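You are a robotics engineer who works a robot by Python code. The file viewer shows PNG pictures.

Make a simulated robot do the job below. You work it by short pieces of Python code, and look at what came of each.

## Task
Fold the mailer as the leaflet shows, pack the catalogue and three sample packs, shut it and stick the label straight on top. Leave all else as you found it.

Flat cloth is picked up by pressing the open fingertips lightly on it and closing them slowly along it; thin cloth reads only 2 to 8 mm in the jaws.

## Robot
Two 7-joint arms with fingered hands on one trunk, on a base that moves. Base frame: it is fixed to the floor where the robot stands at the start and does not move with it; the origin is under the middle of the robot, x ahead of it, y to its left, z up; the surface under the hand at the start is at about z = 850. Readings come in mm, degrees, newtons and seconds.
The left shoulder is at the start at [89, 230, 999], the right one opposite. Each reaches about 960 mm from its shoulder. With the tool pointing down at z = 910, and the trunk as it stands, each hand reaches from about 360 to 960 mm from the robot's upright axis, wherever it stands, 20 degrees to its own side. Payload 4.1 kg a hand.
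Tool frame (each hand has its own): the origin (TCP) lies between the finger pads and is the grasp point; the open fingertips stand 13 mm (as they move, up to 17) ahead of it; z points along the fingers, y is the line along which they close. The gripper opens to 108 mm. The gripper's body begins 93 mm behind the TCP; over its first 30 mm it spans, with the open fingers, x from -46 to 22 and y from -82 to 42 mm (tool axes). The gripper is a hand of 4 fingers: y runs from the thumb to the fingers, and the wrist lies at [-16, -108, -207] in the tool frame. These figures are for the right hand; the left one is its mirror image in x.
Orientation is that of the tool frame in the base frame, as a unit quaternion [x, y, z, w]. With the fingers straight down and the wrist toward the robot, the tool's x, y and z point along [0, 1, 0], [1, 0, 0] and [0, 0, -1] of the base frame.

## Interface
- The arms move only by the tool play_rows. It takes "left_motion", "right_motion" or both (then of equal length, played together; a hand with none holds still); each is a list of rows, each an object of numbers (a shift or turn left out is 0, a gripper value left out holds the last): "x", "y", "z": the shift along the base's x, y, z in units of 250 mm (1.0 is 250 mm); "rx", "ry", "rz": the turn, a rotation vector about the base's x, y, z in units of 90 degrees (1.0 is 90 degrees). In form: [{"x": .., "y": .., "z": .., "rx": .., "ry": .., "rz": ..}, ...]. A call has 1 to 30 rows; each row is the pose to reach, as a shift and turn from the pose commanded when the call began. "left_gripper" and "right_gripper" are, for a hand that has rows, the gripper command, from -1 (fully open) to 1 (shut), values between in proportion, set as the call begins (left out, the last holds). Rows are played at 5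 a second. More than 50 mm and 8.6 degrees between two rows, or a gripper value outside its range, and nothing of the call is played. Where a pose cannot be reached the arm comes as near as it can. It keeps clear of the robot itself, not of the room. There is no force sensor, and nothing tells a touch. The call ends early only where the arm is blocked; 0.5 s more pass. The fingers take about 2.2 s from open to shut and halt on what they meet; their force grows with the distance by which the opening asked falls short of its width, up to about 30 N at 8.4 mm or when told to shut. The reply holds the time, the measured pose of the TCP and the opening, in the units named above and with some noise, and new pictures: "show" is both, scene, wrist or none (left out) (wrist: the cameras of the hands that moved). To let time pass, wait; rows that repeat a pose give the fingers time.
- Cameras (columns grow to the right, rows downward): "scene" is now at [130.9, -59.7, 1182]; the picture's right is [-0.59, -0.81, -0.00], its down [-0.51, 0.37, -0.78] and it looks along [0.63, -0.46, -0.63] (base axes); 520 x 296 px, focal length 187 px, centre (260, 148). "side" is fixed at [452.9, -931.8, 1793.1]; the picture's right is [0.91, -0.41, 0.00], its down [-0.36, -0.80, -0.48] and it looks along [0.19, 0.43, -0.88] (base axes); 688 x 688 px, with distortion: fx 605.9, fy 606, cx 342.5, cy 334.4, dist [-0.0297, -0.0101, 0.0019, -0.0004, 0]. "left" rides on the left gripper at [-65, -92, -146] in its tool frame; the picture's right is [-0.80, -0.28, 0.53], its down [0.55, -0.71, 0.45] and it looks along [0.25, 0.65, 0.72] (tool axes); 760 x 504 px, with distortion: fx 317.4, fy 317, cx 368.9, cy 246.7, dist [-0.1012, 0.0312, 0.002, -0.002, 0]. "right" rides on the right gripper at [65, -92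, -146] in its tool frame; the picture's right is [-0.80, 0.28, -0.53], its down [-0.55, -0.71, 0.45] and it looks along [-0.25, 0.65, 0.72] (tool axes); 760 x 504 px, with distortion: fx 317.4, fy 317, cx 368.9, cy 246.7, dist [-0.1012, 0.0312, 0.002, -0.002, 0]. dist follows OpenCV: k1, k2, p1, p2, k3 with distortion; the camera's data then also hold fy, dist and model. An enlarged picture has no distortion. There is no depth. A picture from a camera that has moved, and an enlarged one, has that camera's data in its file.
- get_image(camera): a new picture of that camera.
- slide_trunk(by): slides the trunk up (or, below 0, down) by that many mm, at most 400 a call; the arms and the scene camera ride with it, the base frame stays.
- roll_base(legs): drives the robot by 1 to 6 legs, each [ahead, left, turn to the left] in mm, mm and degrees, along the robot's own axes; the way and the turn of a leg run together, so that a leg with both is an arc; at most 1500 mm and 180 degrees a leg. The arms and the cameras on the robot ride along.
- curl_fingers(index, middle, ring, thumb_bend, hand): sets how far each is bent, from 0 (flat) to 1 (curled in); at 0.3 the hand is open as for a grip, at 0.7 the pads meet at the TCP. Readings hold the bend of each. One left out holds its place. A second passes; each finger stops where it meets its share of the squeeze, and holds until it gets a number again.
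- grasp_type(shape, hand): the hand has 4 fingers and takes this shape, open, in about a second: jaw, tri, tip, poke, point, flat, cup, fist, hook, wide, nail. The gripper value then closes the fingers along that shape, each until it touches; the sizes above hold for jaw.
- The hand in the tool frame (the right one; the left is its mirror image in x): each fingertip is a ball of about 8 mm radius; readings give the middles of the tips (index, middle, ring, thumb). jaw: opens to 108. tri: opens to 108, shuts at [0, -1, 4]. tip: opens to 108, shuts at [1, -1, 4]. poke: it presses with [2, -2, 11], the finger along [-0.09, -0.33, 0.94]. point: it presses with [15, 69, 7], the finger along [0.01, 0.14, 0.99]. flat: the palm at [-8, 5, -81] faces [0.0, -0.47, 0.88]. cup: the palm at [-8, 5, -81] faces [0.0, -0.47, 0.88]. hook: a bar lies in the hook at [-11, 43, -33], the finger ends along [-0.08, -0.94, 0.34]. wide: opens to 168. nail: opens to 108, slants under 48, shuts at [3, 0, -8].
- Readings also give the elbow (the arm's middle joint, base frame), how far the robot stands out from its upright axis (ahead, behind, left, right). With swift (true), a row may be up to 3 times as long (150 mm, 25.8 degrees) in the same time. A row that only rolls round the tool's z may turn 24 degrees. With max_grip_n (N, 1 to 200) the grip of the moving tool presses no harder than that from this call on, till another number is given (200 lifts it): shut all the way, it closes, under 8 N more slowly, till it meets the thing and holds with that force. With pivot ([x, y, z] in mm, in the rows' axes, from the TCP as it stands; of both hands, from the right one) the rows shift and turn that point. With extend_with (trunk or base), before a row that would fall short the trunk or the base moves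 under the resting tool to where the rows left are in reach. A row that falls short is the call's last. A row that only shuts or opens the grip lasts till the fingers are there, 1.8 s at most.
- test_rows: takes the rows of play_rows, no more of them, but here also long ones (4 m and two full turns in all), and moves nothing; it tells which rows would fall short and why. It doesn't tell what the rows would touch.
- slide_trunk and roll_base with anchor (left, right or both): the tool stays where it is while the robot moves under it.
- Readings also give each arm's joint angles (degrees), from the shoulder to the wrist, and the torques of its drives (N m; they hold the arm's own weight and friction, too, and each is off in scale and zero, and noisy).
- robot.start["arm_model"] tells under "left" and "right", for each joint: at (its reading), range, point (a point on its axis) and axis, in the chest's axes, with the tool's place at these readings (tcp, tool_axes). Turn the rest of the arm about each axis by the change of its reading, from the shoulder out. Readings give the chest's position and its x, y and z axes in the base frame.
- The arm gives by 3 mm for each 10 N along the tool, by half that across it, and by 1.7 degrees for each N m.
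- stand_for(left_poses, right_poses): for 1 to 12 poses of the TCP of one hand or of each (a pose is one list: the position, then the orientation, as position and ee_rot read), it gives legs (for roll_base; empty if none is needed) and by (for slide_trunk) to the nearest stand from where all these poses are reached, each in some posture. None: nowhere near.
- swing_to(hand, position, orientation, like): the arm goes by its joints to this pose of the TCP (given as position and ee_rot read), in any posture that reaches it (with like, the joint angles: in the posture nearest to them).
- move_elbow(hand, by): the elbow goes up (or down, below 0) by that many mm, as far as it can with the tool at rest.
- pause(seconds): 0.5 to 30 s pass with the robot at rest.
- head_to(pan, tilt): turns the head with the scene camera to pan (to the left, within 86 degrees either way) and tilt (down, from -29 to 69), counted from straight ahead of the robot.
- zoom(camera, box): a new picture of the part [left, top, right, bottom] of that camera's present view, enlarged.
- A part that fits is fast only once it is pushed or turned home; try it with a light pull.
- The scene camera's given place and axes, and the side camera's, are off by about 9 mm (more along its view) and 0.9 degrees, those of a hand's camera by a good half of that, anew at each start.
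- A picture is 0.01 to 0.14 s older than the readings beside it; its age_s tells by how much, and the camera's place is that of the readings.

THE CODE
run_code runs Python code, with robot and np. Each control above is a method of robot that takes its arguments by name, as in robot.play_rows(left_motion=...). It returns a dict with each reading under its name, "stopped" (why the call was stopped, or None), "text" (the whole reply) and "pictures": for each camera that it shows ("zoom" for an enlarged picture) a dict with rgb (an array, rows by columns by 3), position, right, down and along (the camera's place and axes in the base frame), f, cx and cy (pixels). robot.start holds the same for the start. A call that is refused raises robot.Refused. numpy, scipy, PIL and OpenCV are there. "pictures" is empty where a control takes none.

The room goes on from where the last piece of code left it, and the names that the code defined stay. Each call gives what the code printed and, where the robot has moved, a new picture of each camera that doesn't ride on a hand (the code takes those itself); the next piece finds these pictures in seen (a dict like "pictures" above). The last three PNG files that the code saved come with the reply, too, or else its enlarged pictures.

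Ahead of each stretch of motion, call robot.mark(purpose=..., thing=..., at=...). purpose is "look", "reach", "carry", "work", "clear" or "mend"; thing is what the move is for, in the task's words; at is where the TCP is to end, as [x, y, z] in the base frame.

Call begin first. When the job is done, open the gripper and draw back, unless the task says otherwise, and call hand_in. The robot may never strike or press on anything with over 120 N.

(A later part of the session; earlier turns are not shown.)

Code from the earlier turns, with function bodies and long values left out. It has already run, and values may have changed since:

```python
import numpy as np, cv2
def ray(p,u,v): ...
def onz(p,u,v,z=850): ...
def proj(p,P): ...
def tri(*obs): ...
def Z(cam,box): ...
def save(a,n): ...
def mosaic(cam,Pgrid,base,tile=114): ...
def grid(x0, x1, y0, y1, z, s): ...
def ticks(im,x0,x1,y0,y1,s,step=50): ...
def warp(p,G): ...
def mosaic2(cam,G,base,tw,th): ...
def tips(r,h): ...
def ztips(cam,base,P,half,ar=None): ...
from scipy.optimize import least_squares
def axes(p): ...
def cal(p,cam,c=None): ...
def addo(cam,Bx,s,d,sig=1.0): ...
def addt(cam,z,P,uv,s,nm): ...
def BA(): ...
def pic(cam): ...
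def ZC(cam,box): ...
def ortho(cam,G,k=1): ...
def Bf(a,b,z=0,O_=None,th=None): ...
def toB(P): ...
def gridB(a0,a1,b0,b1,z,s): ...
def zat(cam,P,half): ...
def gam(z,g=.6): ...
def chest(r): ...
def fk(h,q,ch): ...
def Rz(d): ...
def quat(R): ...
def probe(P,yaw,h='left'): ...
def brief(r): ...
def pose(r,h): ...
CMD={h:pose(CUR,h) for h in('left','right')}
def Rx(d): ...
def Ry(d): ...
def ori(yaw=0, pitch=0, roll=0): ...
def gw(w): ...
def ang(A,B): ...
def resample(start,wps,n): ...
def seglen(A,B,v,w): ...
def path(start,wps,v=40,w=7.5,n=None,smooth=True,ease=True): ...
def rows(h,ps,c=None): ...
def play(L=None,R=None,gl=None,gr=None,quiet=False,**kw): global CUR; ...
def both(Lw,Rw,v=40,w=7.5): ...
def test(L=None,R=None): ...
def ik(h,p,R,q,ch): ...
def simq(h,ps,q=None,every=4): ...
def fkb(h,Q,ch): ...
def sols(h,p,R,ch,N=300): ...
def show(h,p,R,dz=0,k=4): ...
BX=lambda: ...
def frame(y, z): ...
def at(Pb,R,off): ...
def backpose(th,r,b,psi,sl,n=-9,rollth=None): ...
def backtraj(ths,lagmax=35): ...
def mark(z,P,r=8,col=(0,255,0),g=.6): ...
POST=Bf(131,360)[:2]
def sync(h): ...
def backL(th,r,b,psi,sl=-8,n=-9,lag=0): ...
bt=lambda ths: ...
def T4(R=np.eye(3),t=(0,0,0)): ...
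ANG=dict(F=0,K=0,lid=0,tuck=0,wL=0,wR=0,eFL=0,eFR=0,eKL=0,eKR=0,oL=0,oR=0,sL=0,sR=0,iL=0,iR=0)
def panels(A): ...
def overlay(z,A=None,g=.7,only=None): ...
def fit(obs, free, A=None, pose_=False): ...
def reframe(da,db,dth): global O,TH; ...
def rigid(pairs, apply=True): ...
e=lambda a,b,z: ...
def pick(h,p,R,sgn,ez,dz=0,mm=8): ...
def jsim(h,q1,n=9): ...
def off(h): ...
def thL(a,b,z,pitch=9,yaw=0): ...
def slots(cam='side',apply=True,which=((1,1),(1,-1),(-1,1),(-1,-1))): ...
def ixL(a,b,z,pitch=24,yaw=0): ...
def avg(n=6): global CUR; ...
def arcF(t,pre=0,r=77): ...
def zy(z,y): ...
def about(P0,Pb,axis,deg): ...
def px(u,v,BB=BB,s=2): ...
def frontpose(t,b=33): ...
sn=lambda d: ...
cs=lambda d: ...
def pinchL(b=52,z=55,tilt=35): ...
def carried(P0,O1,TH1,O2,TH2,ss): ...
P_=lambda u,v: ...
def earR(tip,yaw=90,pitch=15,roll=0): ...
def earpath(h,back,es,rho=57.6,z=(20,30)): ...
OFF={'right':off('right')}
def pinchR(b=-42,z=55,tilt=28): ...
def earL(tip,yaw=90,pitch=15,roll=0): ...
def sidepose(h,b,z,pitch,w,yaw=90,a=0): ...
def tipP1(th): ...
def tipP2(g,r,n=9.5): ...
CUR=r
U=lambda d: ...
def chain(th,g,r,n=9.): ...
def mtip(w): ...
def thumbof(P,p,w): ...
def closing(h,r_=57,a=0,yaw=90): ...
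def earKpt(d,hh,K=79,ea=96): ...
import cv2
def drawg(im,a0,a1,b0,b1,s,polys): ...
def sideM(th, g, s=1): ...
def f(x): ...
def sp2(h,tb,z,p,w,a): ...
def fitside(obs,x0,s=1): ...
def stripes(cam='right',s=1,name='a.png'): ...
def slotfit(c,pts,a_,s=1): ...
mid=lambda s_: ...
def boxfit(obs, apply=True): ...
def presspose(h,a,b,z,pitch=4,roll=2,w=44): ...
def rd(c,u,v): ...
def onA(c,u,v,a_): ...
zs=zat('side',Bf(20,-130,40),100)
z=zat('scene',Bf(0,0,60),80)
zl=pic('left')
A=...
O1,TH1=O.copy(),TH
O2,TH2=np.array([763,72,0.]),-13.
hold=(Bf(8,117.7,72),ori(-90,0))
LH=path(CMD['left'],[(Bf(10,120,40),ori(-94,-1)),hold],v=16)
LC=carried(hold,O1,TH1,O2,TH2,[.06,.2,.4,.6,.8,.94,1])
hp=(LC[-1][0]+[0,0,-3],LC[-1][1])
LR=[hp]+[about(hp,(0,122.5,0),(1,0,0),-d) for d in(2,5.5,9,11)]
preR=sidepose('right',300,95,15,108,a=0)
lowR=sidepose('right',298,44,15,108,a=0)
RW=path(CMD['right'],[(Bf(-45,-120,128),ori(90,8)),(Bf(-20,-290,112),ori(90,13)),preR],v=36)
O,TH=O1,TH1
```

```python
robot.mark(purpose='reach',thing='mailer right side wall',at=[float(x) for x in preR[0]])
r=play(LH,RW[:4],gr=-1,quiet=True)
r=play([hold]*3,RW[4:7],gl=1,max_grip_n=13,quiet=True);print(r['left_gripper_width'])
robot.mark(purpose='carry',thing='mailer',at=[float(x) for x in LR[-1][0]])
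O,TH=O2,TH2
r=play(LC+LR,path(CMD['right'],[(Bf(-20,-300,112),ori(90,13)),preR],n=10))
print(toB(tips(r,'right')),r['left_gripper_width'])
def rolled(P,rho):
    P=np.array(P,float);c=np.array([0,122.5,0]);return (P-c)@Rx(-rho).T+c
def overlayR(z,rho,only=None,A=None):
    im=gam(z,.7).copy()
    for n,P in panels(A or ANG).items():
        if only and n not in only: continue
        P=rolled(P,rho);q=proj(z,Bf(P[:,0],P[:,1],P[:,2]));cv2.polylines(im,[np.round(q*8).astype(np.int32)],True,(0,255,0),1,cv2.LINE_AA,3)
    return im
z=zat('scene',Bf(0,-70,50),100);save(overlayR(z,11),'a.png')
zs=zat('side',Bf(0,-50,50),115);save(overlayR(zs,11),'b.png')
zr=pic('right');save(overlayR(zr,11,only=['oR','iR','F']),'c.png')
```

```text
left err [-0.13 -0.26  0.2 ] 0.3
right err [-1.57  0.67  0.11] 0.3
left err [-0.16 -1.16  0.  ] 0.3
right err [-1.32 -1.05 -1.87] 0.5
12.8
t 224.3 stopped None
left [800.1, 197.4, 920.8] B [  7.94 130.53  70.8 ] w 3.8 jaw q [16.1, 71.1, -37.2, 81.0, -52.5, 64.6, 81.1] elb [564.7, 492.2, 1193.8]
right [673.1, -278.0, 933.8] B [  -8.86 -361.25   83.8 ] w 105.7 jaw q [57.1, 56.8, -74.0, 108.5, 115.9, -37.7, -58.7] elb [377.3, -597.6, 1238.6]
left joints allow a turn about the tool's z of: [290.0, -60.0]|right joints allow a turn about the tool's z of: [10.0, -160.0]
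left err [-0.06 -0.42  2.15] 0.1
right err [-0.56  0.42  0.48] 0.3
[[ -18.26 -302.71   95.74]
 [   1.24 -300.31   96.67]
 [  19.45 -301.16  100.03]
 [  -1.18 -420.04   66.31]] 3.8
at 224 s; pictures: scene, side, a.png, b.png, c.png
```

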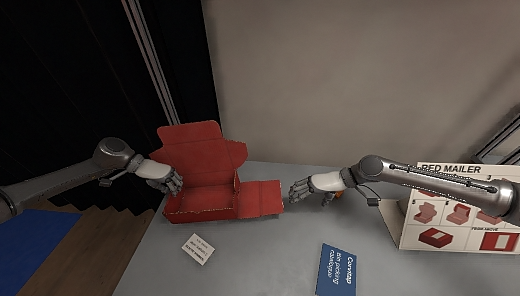

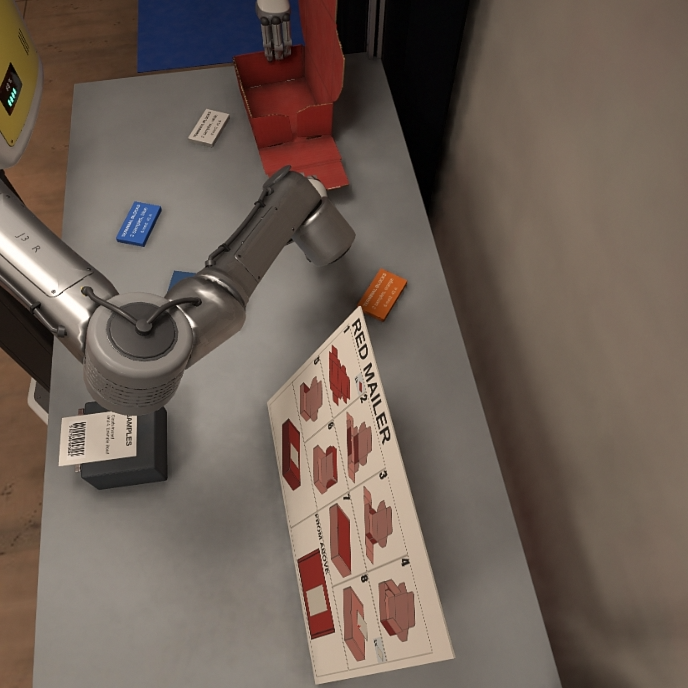

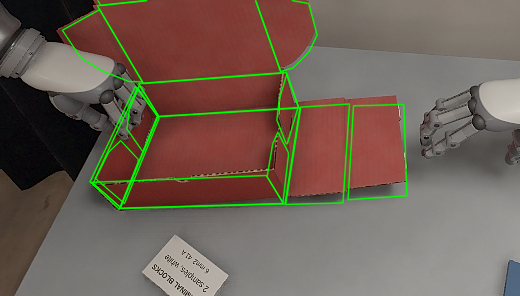

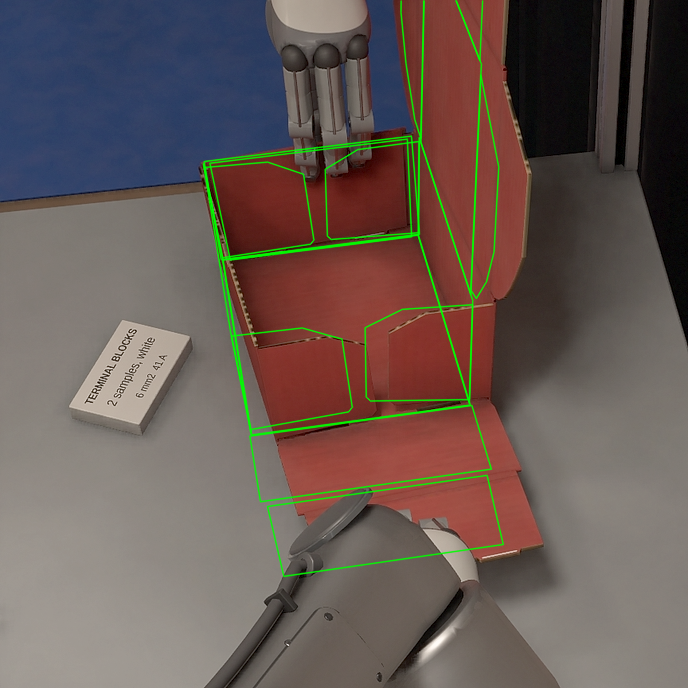

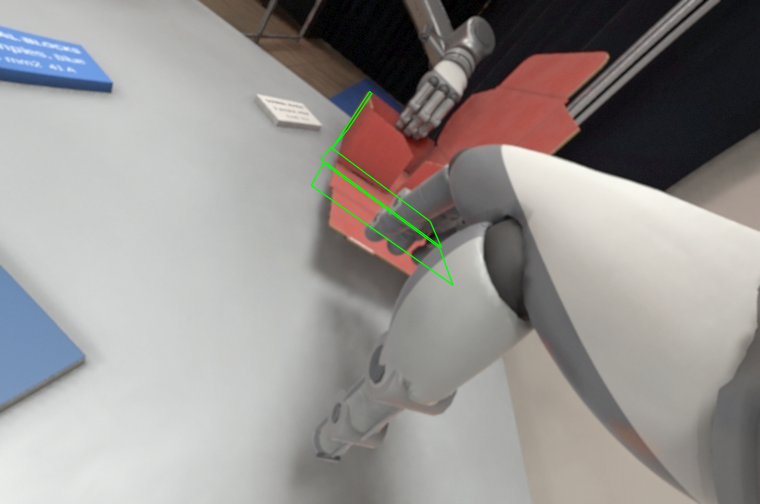

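```python
print(CUR['left_fingertips'],toB(tips(CUR,'left')))
def fitroll(obs,rho0):
    def f(x):
        out=[]
        for c,P,u,v in obs:
            P=np.array(P,float)
            if P[1]<-121: P=(P-[0,-121,1.5])@Rx(x[4]).T+[0,-121,1.5]
            P=rolled(P,x[3]);X=Bf(*P,O_=Bf(x[0],x[1]),th=TH+x[2]);out+=list((proj(c,X)-[u,v])*((X-c['position'])@c['along'])/c['f'])
        return np.array(out)
    s_=least_squares(f,[0,0,0,rho0,0]);print('fit',np.round(s_.x,2),np.round(s_.fun,1));return s_.x
x=fitroll([(zs,(71,-280,3),542,544),(zs,(78,-200.5,3),521,470),(zs,(-78,-121,3),276,438),(zs,(-78,122,1),217,259),(z,(71,-280,3),396,96),(z,(-71,-280,3),405,182),(z,(-78,-200.5,3),341,193),(z,(-78,122,1),121,210),(zr,(-71,-280,3),330,228)],9)
zl=zat('left',Bf(0,128,65),170);save(gam(zl,.55),'a.png')
z1=zat('scene',Bf(0,125,60),26);save(gam(z1,.6),'b.png')
z2=zat('side',Bf(0,115,35),48);save(gam(z2,.5),'c.png')
```

```text
[[-10.4, 8.0, 4.0], [10.1, 7.3, 4.2], [26.5, 5.8, 0.4], [0.1, -13.2, 2.9]] [[ -2.46 121.92  68.39]
 [ 18.04 122.56  68.1 ]
 [ 34.44 124.75  71.57]
 [  8.06 142.93  65.42]]
fit [7.59 6.87 4.37 8.95 2.78] [ 0.4  2.2 -0.  -1.  -1.   0.9  1.2 -0.5 -1.4  0.6 -0.3 -0.2  6.6 -3.3 -5.2 -0.3 -0.8 -2.2]
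at 224 s; pictures: a.png, b.png, c.png
```

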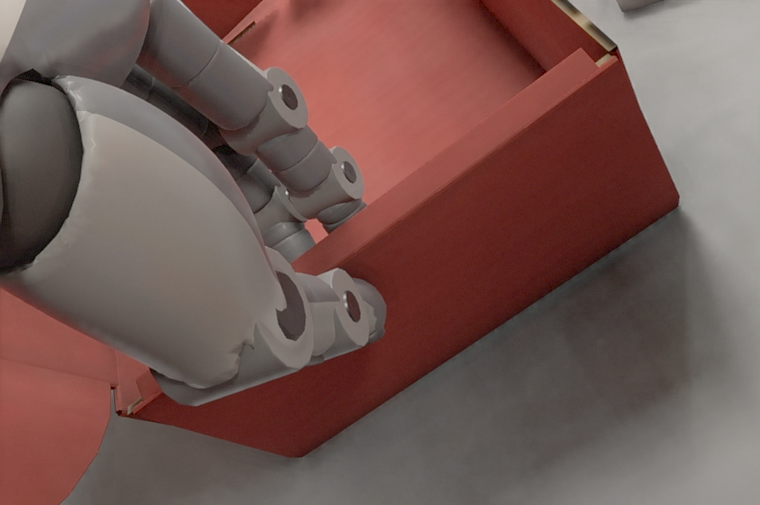

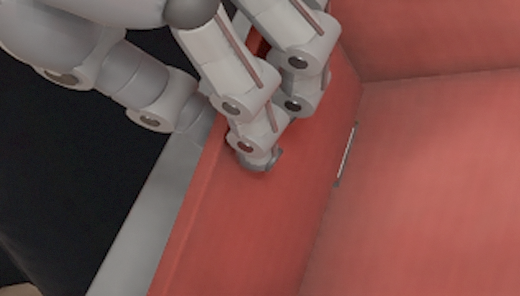

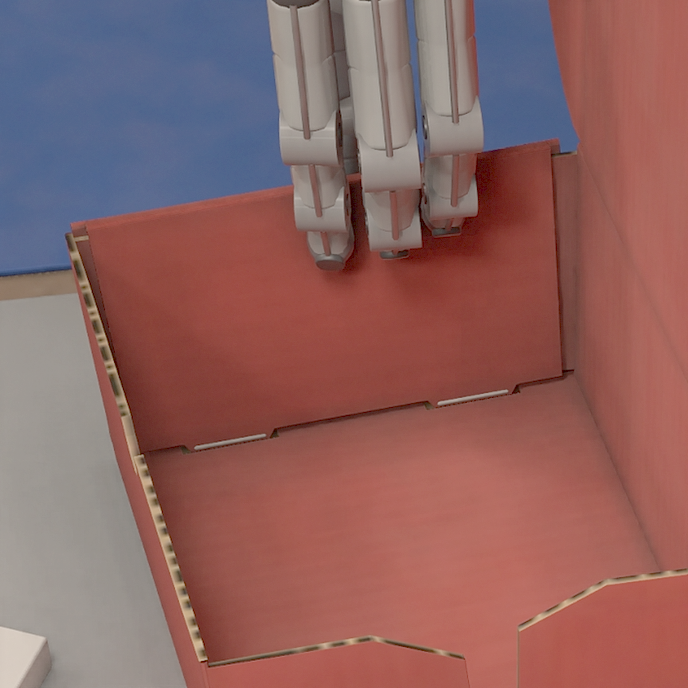

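```python
hpB=[(p.copy(),R.copy()) for p,R in LR]
reframe(7.6,6.9,4.4)
OFF['right']=np.array([-0.8,0.6,0.])
def fingR(b,z,p,w,a=0): return sidepose('right',b,z,p,w,a=a)
RD=path(CMD['right'],[fingR(297,68,14,108),fingR(293,45,13.5,108),fingR(285,42,13.5,108),fingR(274,42.5,13.5,108)],v=20)
RE=[];LE=[]
for th,rho,k,p in[(2,8.9,4,14),(10,8,3,15),(19,5.5,2,16),(28,2.5,1,18),(38,0.5,0,20),(46,0,0,22)]:
    P=tipP1(th);X=rolled((0,-P[0],P[1]),rho);RE.append(fingR(-X[1],X[2],p,108));print(th,rho,X)
    LE.append(about(hpB[0],toB(Bf(0,122.5,0,O_=O2,th=TH2)),toB(Bf(1,0,0,O_=O2,th=TH2))-toB(Bf(0,0,0,O_=O2,th=TH2)),-rho*11/8.95))
print([toB(p) for p,_ in LE],toB(CMD['left'][0]))
test([CMD['left']]*len(RD)+LE,RD+RE)
robot.mark(purpose='reach',thing='mailer right side wall',at=[float(x) for x in RD[-1][0]])
r=play(None,RD,quiet=True);print(toB(tips(r,'right')))
robot.mark(purpose='work',thing='mailer right side wall',at=[float(x) for x in RE[-1][0]])
r=play(LE,RE);print(toB(tips(r,'right')))
slots()
ANG.update(oR=40,iR=10)
z=zat('scene',Bf(0,-70,50),100);save(overlay(z),'a.png')
zs=zat('side',Bf(0,-20,50),115);save(overlay(zs),'b.png')
zr=pic('right');save(gam(zr,.7),'c.png')
```

```text
2 8.9 [   0.   -275.18   53.73]
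10 8 [   0.   -270.6    69.04]
19 5.5 [   0.   -264.68   75.32]
28 2.5 [   0.   -257.42   77.25]
38 0.5 [   0.   -244.74   86.02]
46 0 [   0.   -230.77   98.04]
[array([  9.91, 123.58,  68.66]), array([  9.81, 122.26,  68.81]), array([  9.52, 118.57,  69.09]), array([  9.18, 114.14,  69.16]), array([  8.96, 111.18,  69.05]), array([  8.9 , 110.44,  69.  ])] [  9.92 123.66  68.65]
every row is in reach
left fingertips at the last pose, as now bent (base frame): [[786.0, 179.0, 915.0], [805.0, 176.0, 915.0], [822.0, 173.0, 919.0], [800.0, 198.0, 916.0]]
right fingertips at the last pose, as now bent (base frame): [[719.0, -150.0, 947.0], [739.0, -151.0, 948.0], [756.0, -155.0, 951.0], [719.0, -265.0, 903.0]]
right err [-0.26  1.49 -0.92] 0.4
[[ -18.07 -275.35   41.47]
 [   2.02 -275.67   40.22]
 [  19.65 -273.81   45.7 ]
 [  -1.41 -393.43   14.99]]
t 228.0 stopped None
left [798.5, 186.2, 919.9] B [  9.92 111.93  69.9 ] w 4.3 jaw q [22.1, 74.2, -42.7, 87.9, -63.8, 60.0, 94.2] elb [581.2, 491.0, 1216.4]
right [720.3, -208.1, 930.6] B [  -8.44 -289.63   80.6 ] w 105.3 jaw q [56.2, 45.0, -69.0, 97.6, 121.6, -42.1, -66.4] elb [424.4, -549.3, 1190.4]
left joints allow a turn about the tool's z of: [310.0, -40.0]|right joints allow a turn about the tool's z of: [20.0, -150.0]
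left err [1.02 1.49 0.9 ] 0.2
right err [0.18 0.6  2.08] 0.4
[[ -17.68 -232.9    99.4 ]
 [   1.54 -230.81   99.36]
 [  20.02 -232.03  104.02]
 [  -0.89 -345.94   56.25]]
0 slots []
at 228 s; pictures: scene, side, a.png, b.png, c.png
```

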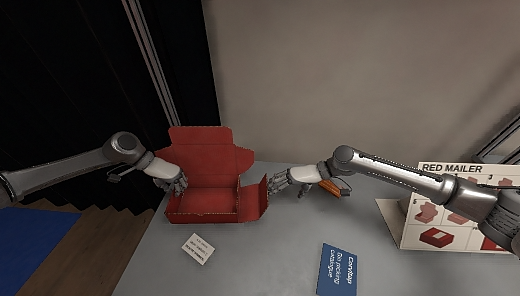

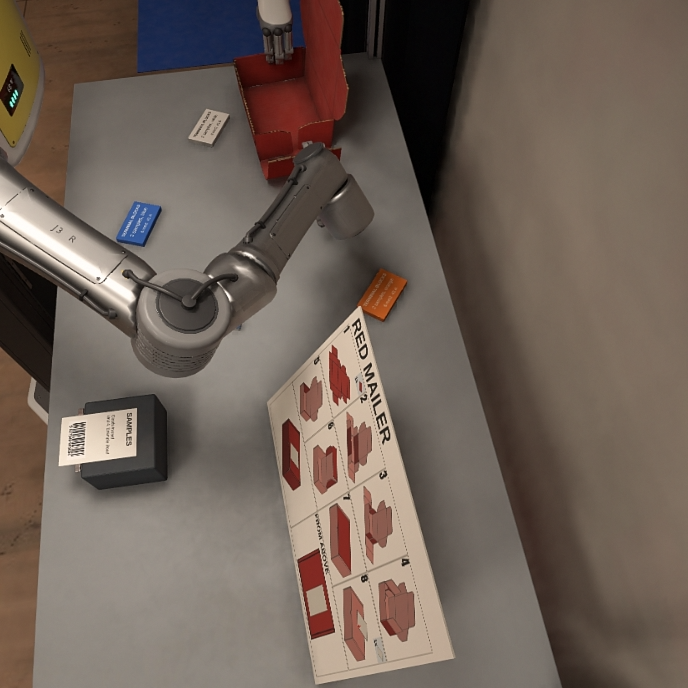

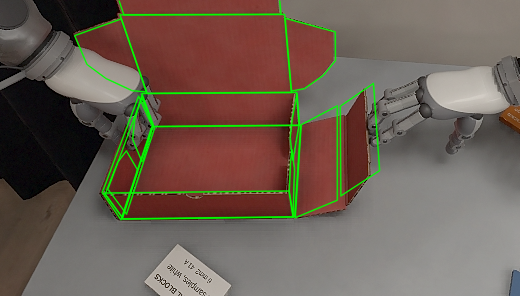

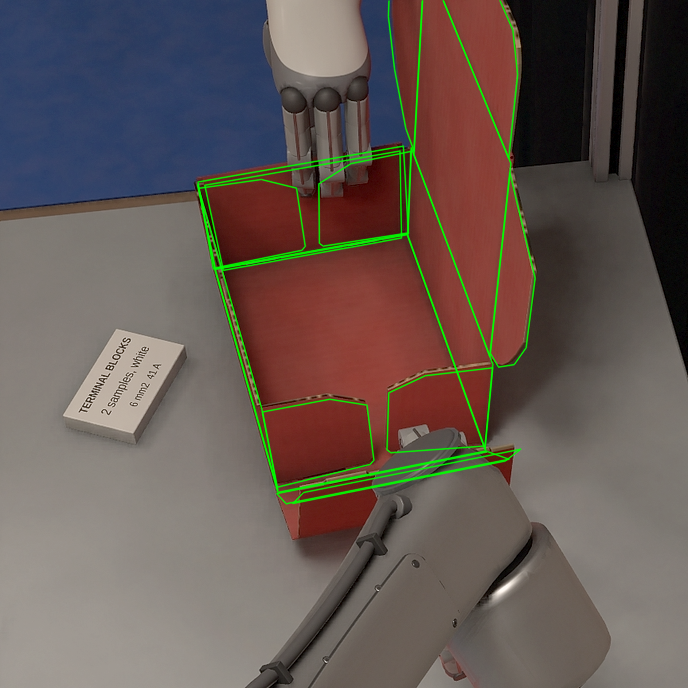

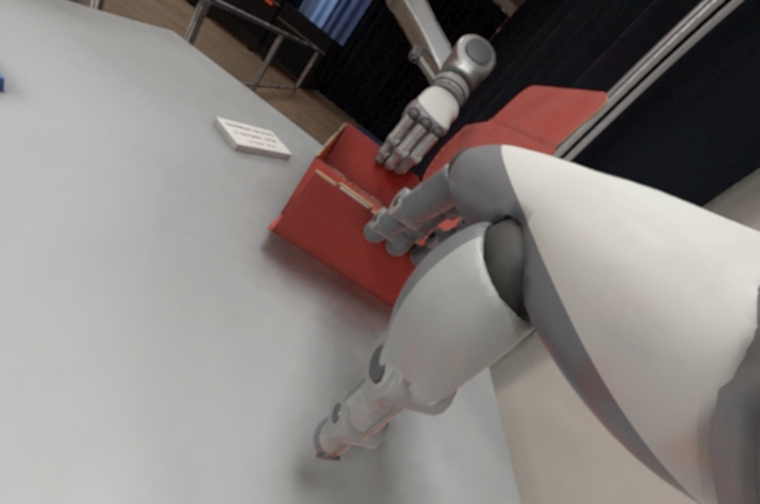

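```python
z=zat('scene',Bf(0,-190,50),42);save(gam(z,.7),'a.png')
zr=zat('right',Bf(-30,-220,60),110);save(gam(zr,.7),'b.png')
zl=zat('left',Bf(0,-150,50),90);save(gam(zl,.7),'c.png')
```

```text
at 228 s; pictures: a.png, b.png, c.png
```

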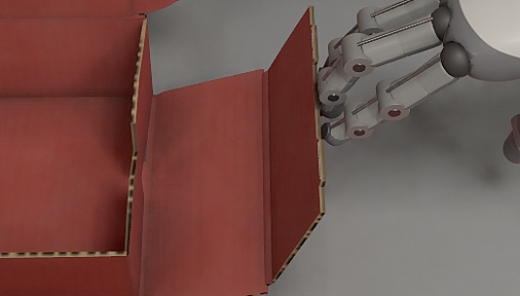

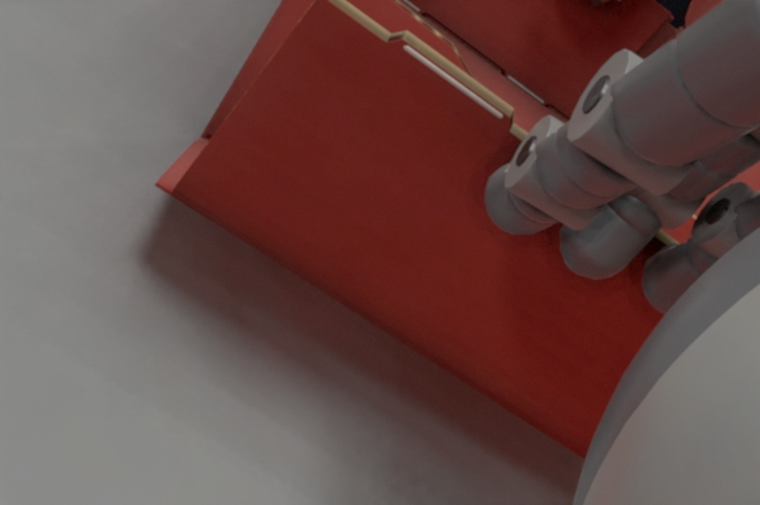

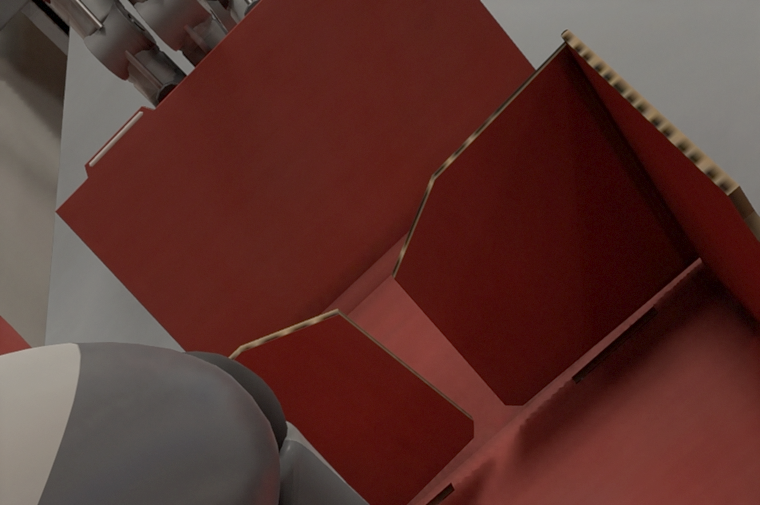

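```python
zs=zat('side',Bf(0,0,10),100)
A,d=fit([(z,'iR',2,312,7),(z,'iR',1,324,212),(z,'iR',0,270,284),(z,'iR',3,266,70),(zr,'oR',1,158,184),(z,'floor',3,152,96),(z,'eFR',5,127,254)],['oR','iR'],A=dict(ANG,sR=15,iR=40,oR=20),pose_=True)
ANG.update(A)
slots(apply=False)
save(overlay(z),'a.png');save(overlay(zs),'b.png')
T=toB(tips(CUR,'right'));print(T)
th,g=A['oR'],A['sR']+A['iR']
for r_ in(66,70,74): print(r_,chain(th,g,r_))
```

```text
{'oR': 19.2, 'iR': 34.8, 'da': -2.9, 'db': 3.6, 'dth': 0.5} res mm [-0.5 -0.2  0.4  0.8  1.6 -0.7  0.6  1.   1.4 -0.8 -0.3 -0.7 -0.9  0.4]
0 slots []
[[ -17.68 -232.9    99.4 ]
 [   1.54 -230.81   99.36]
 [  20.02 -232.03  104.02]
 [  -0.89 -345.94   56.25]]
66 [230.19  89.69]
70 [231.62  93.43]
74 [233.05  97.17]
at 228 s; pictures: a.png, b.png
```

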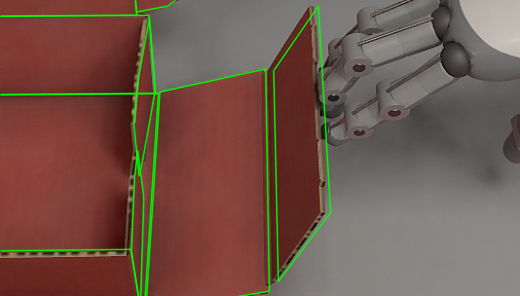

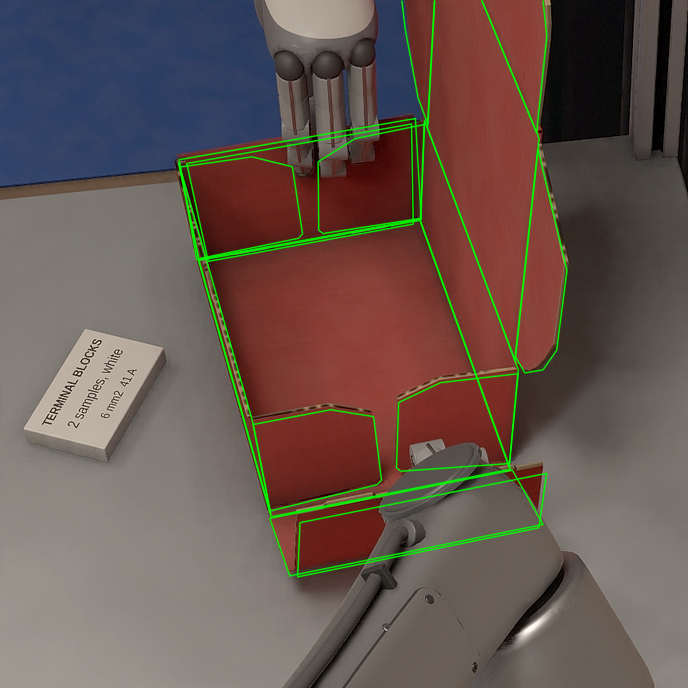

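```python
reframe(-2.5,3.4,0.5)
OFF['right']=np.array([-0.3,0.6,0.8])
ks=[(19,50,75.5,22),(35,49,73,24),(50,48,70,27),(65,48,67,30),(80,50,64,33),(90,56,61,34)]
N=9;ss=np.linspace(0,len(ks)-1,N+1)[1:];K=np.array(ks,float)
R7=[]
for i,s_ in enumerate(ss):
    th,g,r_,p=[np.interp(s_,np.arange(len(ks)),K[:,j]) for j in range(4)]
    w=max(60,108-49*0.2*(i+1));P=chain(th,g,r_)
    R7.append(fingR(P[0],P[1],p,w,a=4));print(np.round([th,g,r_,p,w]),P,thumbof(P,p,w))
for g,r_,p in[(66,60,31),(78,58,26),(88,56,23)]:
    P=chain(90,g,r_)-[0.8,0];R7.append(fingR(P[0],P[1],p,60,a=6));print(g,P,thumbof(P,p,60))
L7=path(CMD['left'],[(CMD['left'][0]+[0,0,-2.5],CMD['left'][1])],n=2)
test(L7,R7);simq('right',R7,every=4)
robot.mark(purpose='work',thing='mailer right side wall',at=[float(x) for x in R7[-1][0]])
r=play(L7,R7,gr=gw(60))
print(toB(tips(r,'right')),r['right_fingertips'],r['right_joint torques'])
ANG.update(oR=90,sR=30,iR=58)
z=zat('scene',Bf(-30,-90,55),40);save(overlay(z,only=['F','floor']),'a.png')
zs=zat('side',Bf(0,0,40),100);save(overlay(zs,only=['F','K','floor','oL']),'b.png')
zr=zat('right',Bf(-50,-118,60),140);save(gam(zr,.6),'c.png')
```

```text
[28. 49. 74. 23. 98.] [217.91 112.86] [323.23  67.91]
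[37. 49. 73. 24. 88.] [200.41 124.75] [295.81  81.61]
[45. 48. 71. 26. 79.] [182.54 133.24] [267.84  91.64]
[53. 48. 69. 28. 69.] [163.56 139.16] [238.93  99.65]
[62. 48. 68. 29. 60.] [143.72 142.31] [210.24 104.93]
[70. 49. 66. 31. 60.] [123.1  142.37] [188.5  103.07]
[78. 50. 64. 33. 60.] [102.51 139.22] [166.74  98.03]
[84. 53. 63. 33. 60.] [ 86.43 133.27] [150.1   91.22]
[90. 56. 61. 34. 60.] [ 72.5  125.63] [135.76  82.97]
66 [ 65.62 116.41] [131.02  77.11]
78 [ 61.37 104.26] [129.95  70.81]
88 [60.17 93.98] [130.41  64.17]
every row is in reach
left fingertips at the last pose, as now bent (base frame): [[787.0, 182.0, 912.0], [806.0, 178.0, 913.0], [822.0, 175.0, 916.0], [801.0, 201.0, 912.0]]
right fingertips at the last pose, as now bent (base frame): [[752.0, 43.0, 952.0], [770.0, 42.0, 952.0], [789.0, 38.0, 956.0], [753.0, -71.0, 905.0]]
right 3 [ 60  39 -69  99 121 -37 -61] e 0 elbB [-219. -635.  342.] wrB [  11. -395.  255.]
right 7 [ 58  29 -69  95 120 -33 -62] e 0 elbB [-201. -583.  309.] wrB [  11. -325.  228.]
right 11 [ 68  25 -82  93 112 -26 -49] e 0 elbB [-165. -546.  350.] wrB [  13. -278.  230.]
t 230.9 stopped None
left [798.6, 185.9, 919.5] B [ 13.5  108.13  69.5 ] w 4.1 jaw q [22.2, 73.9, -42.8, 87.6, -63.8, 60.1, 94.1] elb [582.3, 490.3, 1214.5]
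right [753.6, -14.7, 932.6] B [ -2.78 -96.81  82.6 ] w 62.3 jaw q [67.9, 25.0, -82.5, 93.2, 111.5, -24.8, -48.1] elb [526.1, -441.0, 1200.5]
left joints allow a turn about the tool's z of: [350.0, -40.0]|right joints allow a turn about the tool's z of: [10.0, -160.0]
left err [1.17 1.19 3.  ] 0.3
right err [0.34 0.46 0.59] 0.3
[[ -11.23  -60.34   93.24]
 [   7.47  -59.44   94.9 ]
 [  25.05  -60.67   98.25]
 [   1.19 -132.12   64.71]] [[8.5, 37.7, 4.6], [-10.2, 39.2, 3.5], [-27.8, 39.4, 0.0], [-4.0, -39.5, 2.5]] [22.68, 2.79, 5.37, 3.59, -0.48, 0.7, 0.48]
at 231 s; pictures: scene, side, a.png, b.png, c.png
```

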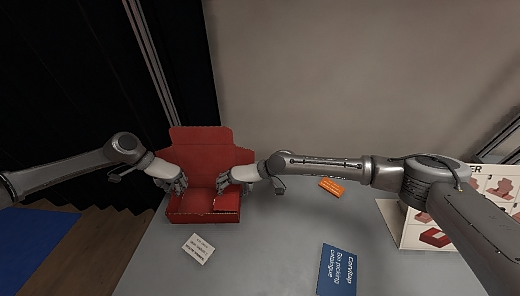

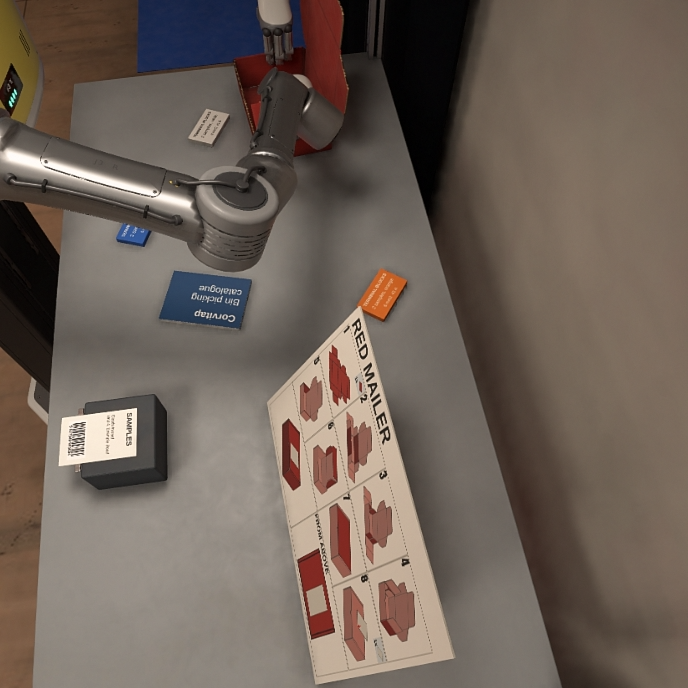

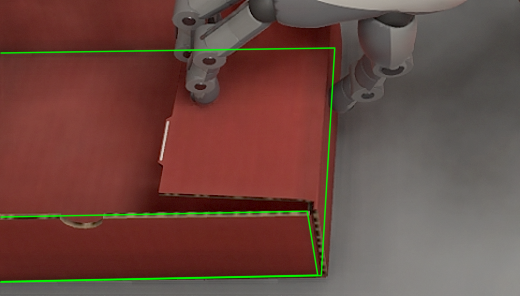

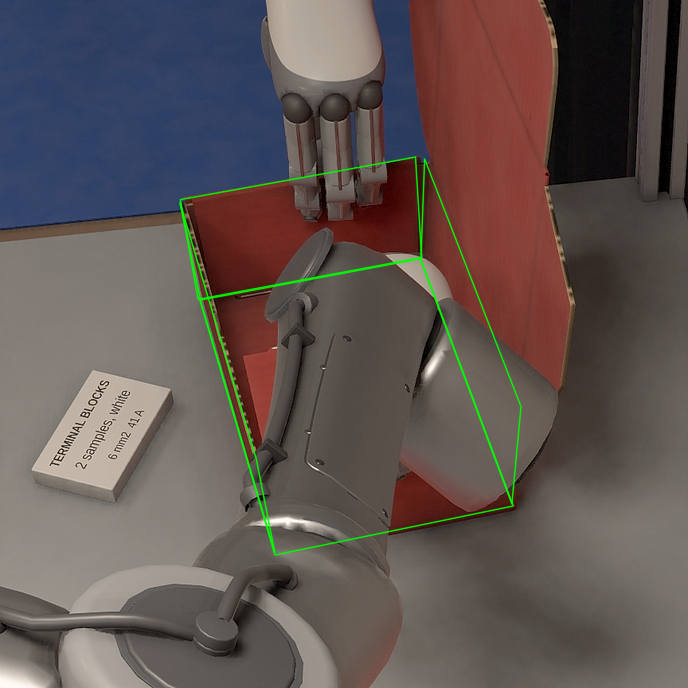

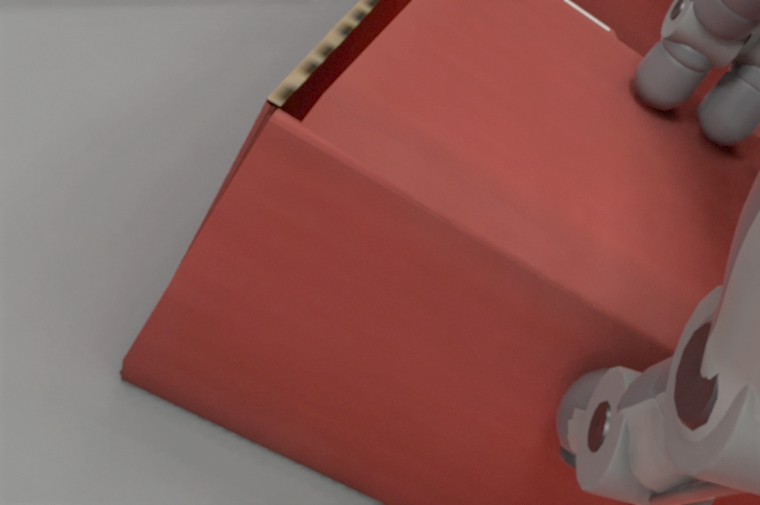

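```python
reframe(-0.5,-1.3,0)
OFF['right']=np.array(off('right'))*0.8
RA=[fingR(64,94,22,53,6),fingR(71,93.5,22,45,6),fingR(77,92,22,38,6),fingR(77.5,90,21,38,6)]
robot.mark(purpose='work',thing='mailer right inner wall',at=[float(x) for x in sp2('right',128.5,51,0,38,6)[0]])
r=play(None,RA,gr=gw(38),quiet=True)
print(toB(tips(r,'right')),r['right_fingertips'],r['right_gripper_width'])
zr=zat('right',Bf(-60,-118,70),90);save(gam(zr,.6),'a.png')
z=zat('scene',Bf(-50,-100,60),26);save(overlay(z,only=['F']),'b.png')
```

```text
right err [-0.48  1.55  0.41] 0.3
[[ -11.68  -74.92   90.51]
 [   5.42  -73.4    92.74]
 [  23.52  -78.17   92.63]
 [  -0.51 -131.12   70.9 ]] [[7.4, 28.5, 4.1], [-9.7, 30.7, 2.6], [-27.8, 26.2, 1.0], [-3.7, -31.0, 2.0]] 47.5
at 232 s; pictures: scene, side, a.png, b.png
```

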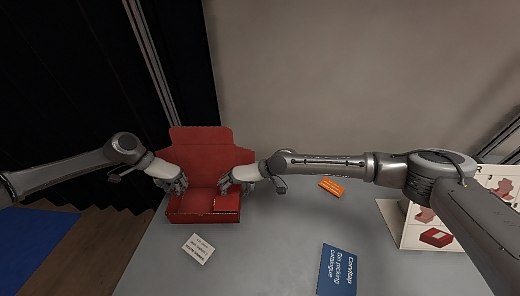

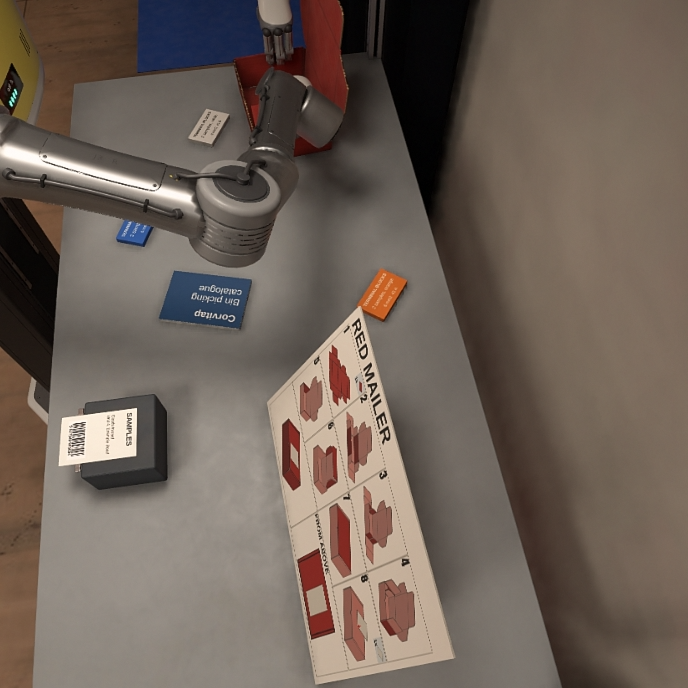

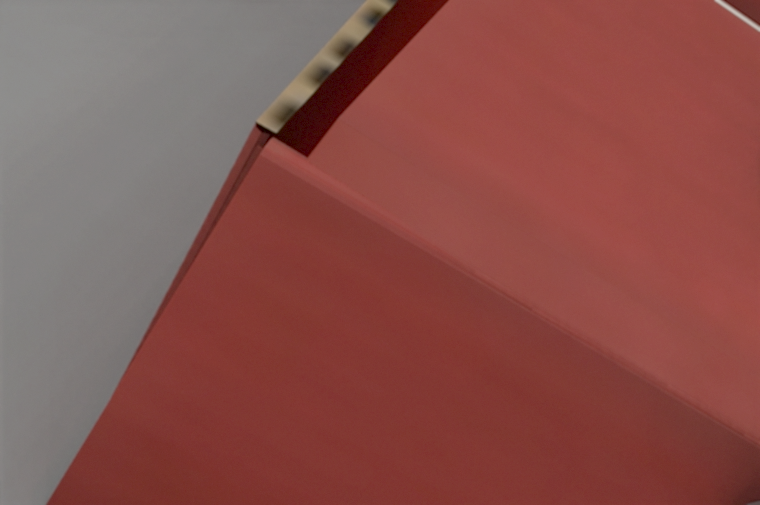

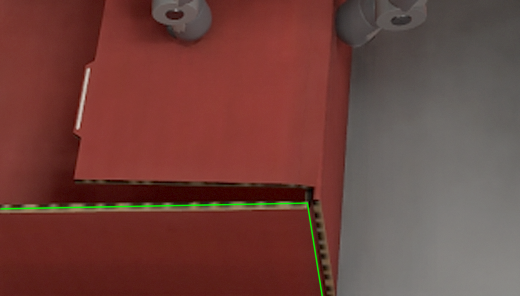

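```python
for seg in([(129,84,18),(128.8,77,15)],[(128.6,71,11),(128.5,65,8)],[(128.4,58,4),(128.2,51,0)]):
    r=play(None,[sp2('right',tb,z_,p,38,6) for tb,z_,p in seg],quiet=True)
    print(toB(tips(r,'right'))[[1,3]],r['right_fingertips'],r['right_gripper_width'],r['right_joint torques'])
    if off('right')[2]>2.6: print('resistance');break
zr=zat('right',Bf(-60,-118,70),90);save(gam(zr,.6),'a.png')
z=zat('scene',Bf(-50,-100,50),26);save(overlay(z,only=['F']),'b.png')
zl=zat('left',Bf(0,-100,35),110);save(gam(zl,.6),'c.png')
```

```text
right err [ 0.83 -0.52  2.49] 0.5
[[   6.84  -75.54   80.06]
 [  -1.02 -130.84   66.38]] [[8.8, 27.0, 4.5], [-9.6, 28.3, 3.4], [-27.6, 23.6, -0.1], [-2.1, -28.7, 2.0]] 42.5 [23.58, 3.34, 5.08, 2.71, -0.71, 0.88, 0.42]
right err [ 0.27 -0.15  1.86] 0.6
[[   6.64  -74.07   67.82]
 [  -1.55 -129.94   60.38]] [[7.7, 25.6, 3.6], [-10.0, 27.7, 2.9], [-27.6, 23.6, -0.1], [-2.1, -28.7, 2.0]] 42.5 [22.23, 2.45, 5.35, 1.86, -0.7, 0.99, 0.52]
right err [ 3.37 -1.74  2.87] 0.3
[[   9.83  -76.16   53.42]
 [   1.87 -130.12   54.2 ]] [[8.6, 23.5, 2.7], [-10.1, 26.2, 4.0], [-27.6, 23.6, -0.1], [-2.4, -27.8, 3.2]] 38.8 [21.34, 1.9, 5.74, 2.26, -0.82, 1.7, 0.57]
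resistance
at 235 s; pictures: scene, side, a.png, b.png, c.png
```

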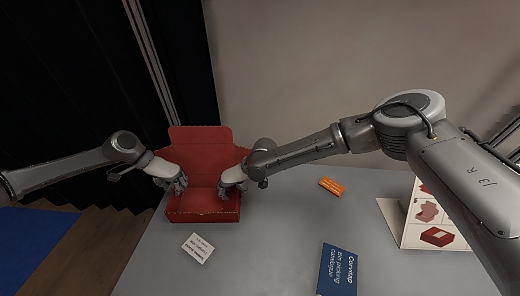

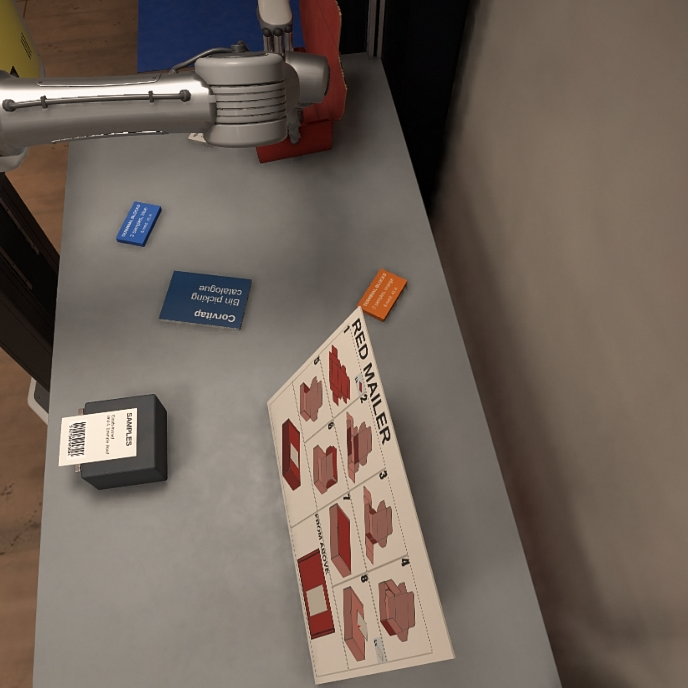

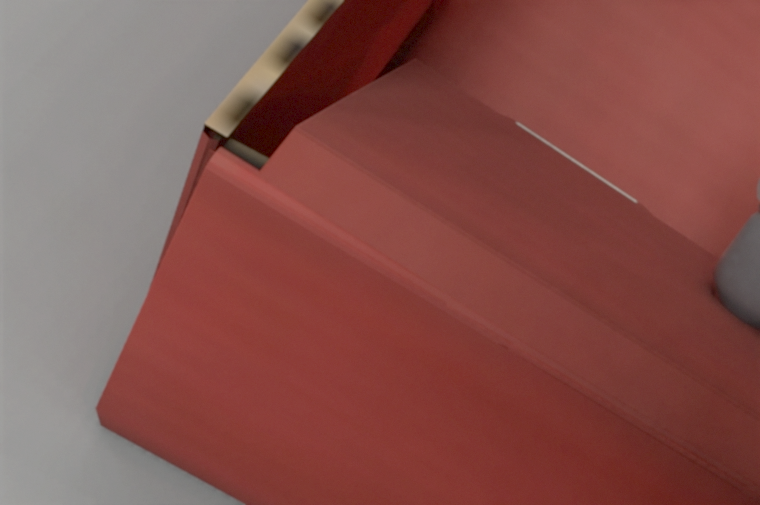

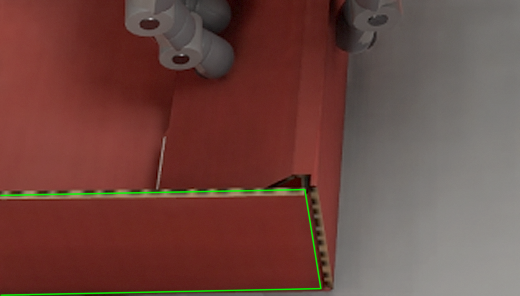

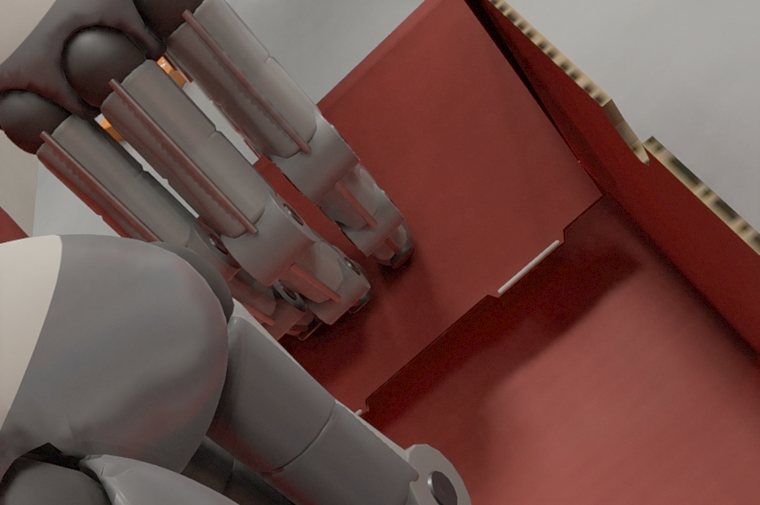

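```python
print(CUR['right_joint angles'],toB(CUR['right_position']),toB(CMD['right'][0]))
o_=np.array(off('right'))*np.array([.8,.8,.6]);Rr=CMD['right'][1];c=toB(CUR['right_position'])
RF=[(Bf(c[0]-1,-b_,z_)-o_,Rr) for b_,z_ in[(102.5,51),(103,45),(104.5,40),(107,36),(110,32),(113,29),(115.5,27),(116.5,26)]]
test(None,RF)
robot.mark(purpose='work',thing='mailer right inner wall tabs',at=[float(x) for x in RF[-1][0]])
r=play(None,RF,gr=1,max_grip_n=16)
print(toB(tips(r,'right'))[[1,3]],r['right_fingertips'],r['right_gripper_width'],r['right_joint torques'])
zr=zat('right',Bf(-60,-118,70),90);save(gam(zr,.6),'a.png')
z=zat('scene',Bf(-30,-105,40),30);save(gam(z,.6),'b.png')
zl=zat('left',Bf(-20,-113,15),75);save(gam(zl,.55),'c.png')
```

```text
[89.1, 16.9, -105.8, 92.7, 99.5, -20.6, -17.7] [  -0.4  -102.31   57.4 ] [  -3.77 -100.57   54.53]
every row is in reach
right fingertips at the last pose, as now bent (base frame): [[743.0, -9.0, 871.0], [762.0, -9.0, 870.0], [779.0, -13.0, 874.0], [747.0, -61.0, 871.0]]
t 237.0 stopped None
left [797.9, 186.1, 919.0] B [ 13.28 109.53  69.  ] w 3.9 jaw q [22.3, 74.2, -42.7, 87.9, -63.7, 60.2, 94.4] elb [579.5, 488.0, 1212.5]
right [750.8, -32.1, 880.6] B [  -2.6  -113.13   30.6 ] w 28.3 jaw q [85.5, 17.1, -106.1, 91.0, 98.5, -20.2, -20.6] elb [576.4, -369.7, 1286.8]
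right joints allow a turn about the tool's z of: [0.0, -90.0]
right err [1.49 1.98 6.32] 0.6
[[   7.89  -95.06   28.91]
 [  -2.88 -131.02   29.15]] [[7.6, 17.1, 3.3], [-10.4, 18.1, 1.9], [-27.7, 18.3, 0.6], [0.2, -17.9, 1.3]] 28.3 [16.42, 4.15, 0.46, 2.08, -0.38, -0.85, 0.29]
at 237 s; pictures: scene, side, a.png, b.png, c.png
```

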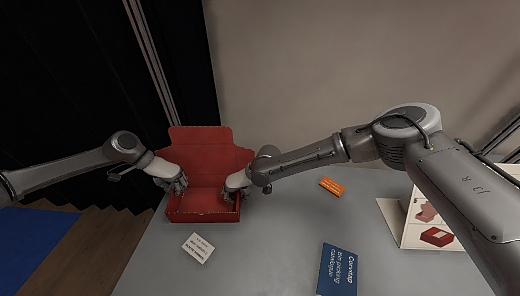

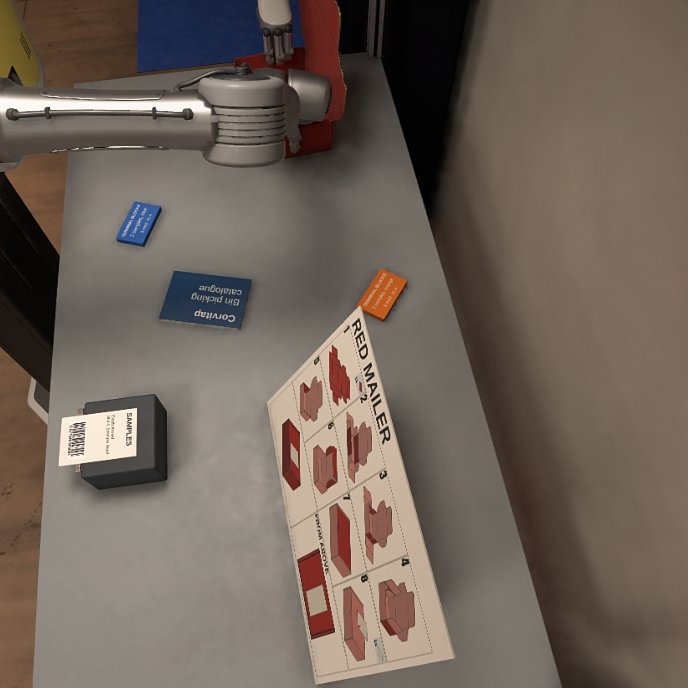

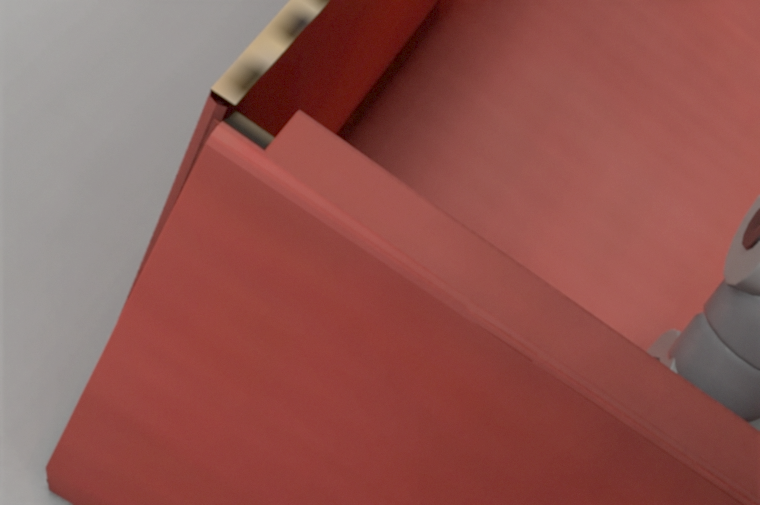

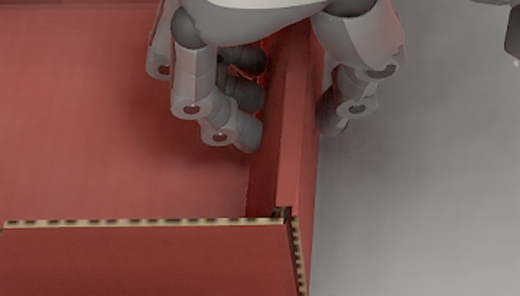

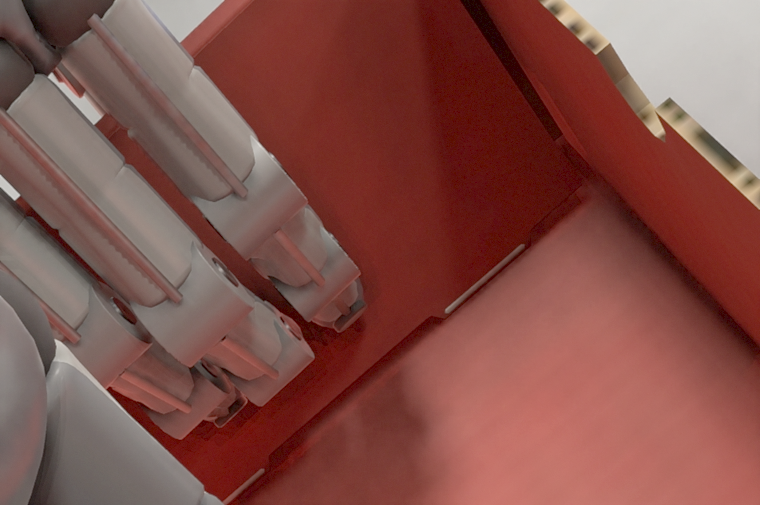

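```python
p1,R1=CMD['right']
r=play(None,[(p1+e(0,0,3),R1),(p1+e(0,-.5,4.5),R1),(p1+e(0,-1,4.5),R1),(p1+e(0,-1.5,4.5),R1)],gr=1,max_grip_n=30)
print(toB(tips(r,'right'))[[1,3]],r['right_fingertips'],r['right_gripper_width'],r['right_joint torques'])
zr=zat('right',Bf(-60,-118,70),90);save(gam(zr,.6),'a.png')
z=zat('scene',Bf(-30,-105,40),30);save(gam(z,.6),'b.png')
zl=zat('left',Bf(-20,-113,15),75);save(gam(zl,.55),'c.png')
```

```text
t 238.3 stopped None
left [798.2, 186.2, 918.8] B [ 13.57 109.67  68.8 ] w 4.6 jaw q [22.2, 74.3, -42.6, 88.0, -63.7, 60.2, 94.4] elb [579.5, 488.0, 1212.5]
right [749.3, -35.8, 879.5] B [  -3.57 -117.     29.5 ] w 15.5 jaw q [85.7, 17.5, -106.4, 91.6, 98.1, -20.2, -20.1] elb [577.5, -370.1, 1287.2]
right joints allow a turn about the tool's z of: [0.0, -90.0]
right err [ 0.53 -0.4   0.72] 0.4
[[   6.39 -107.45   28.36]
 [  -4.42 -127.9    29.27]] [[6.6, 9.3, 1.3], [-9.9, 9.6, 1.2], [-27.0, 10.9, 1.3], [0.8, -10.9, 0.2]] 15.5 [20.86, 0.44, 6.94, 2.66, -0.43, 1.45, 0.56]
at 238 s; pictures: scene, side, a.png, b.png, c.png
```

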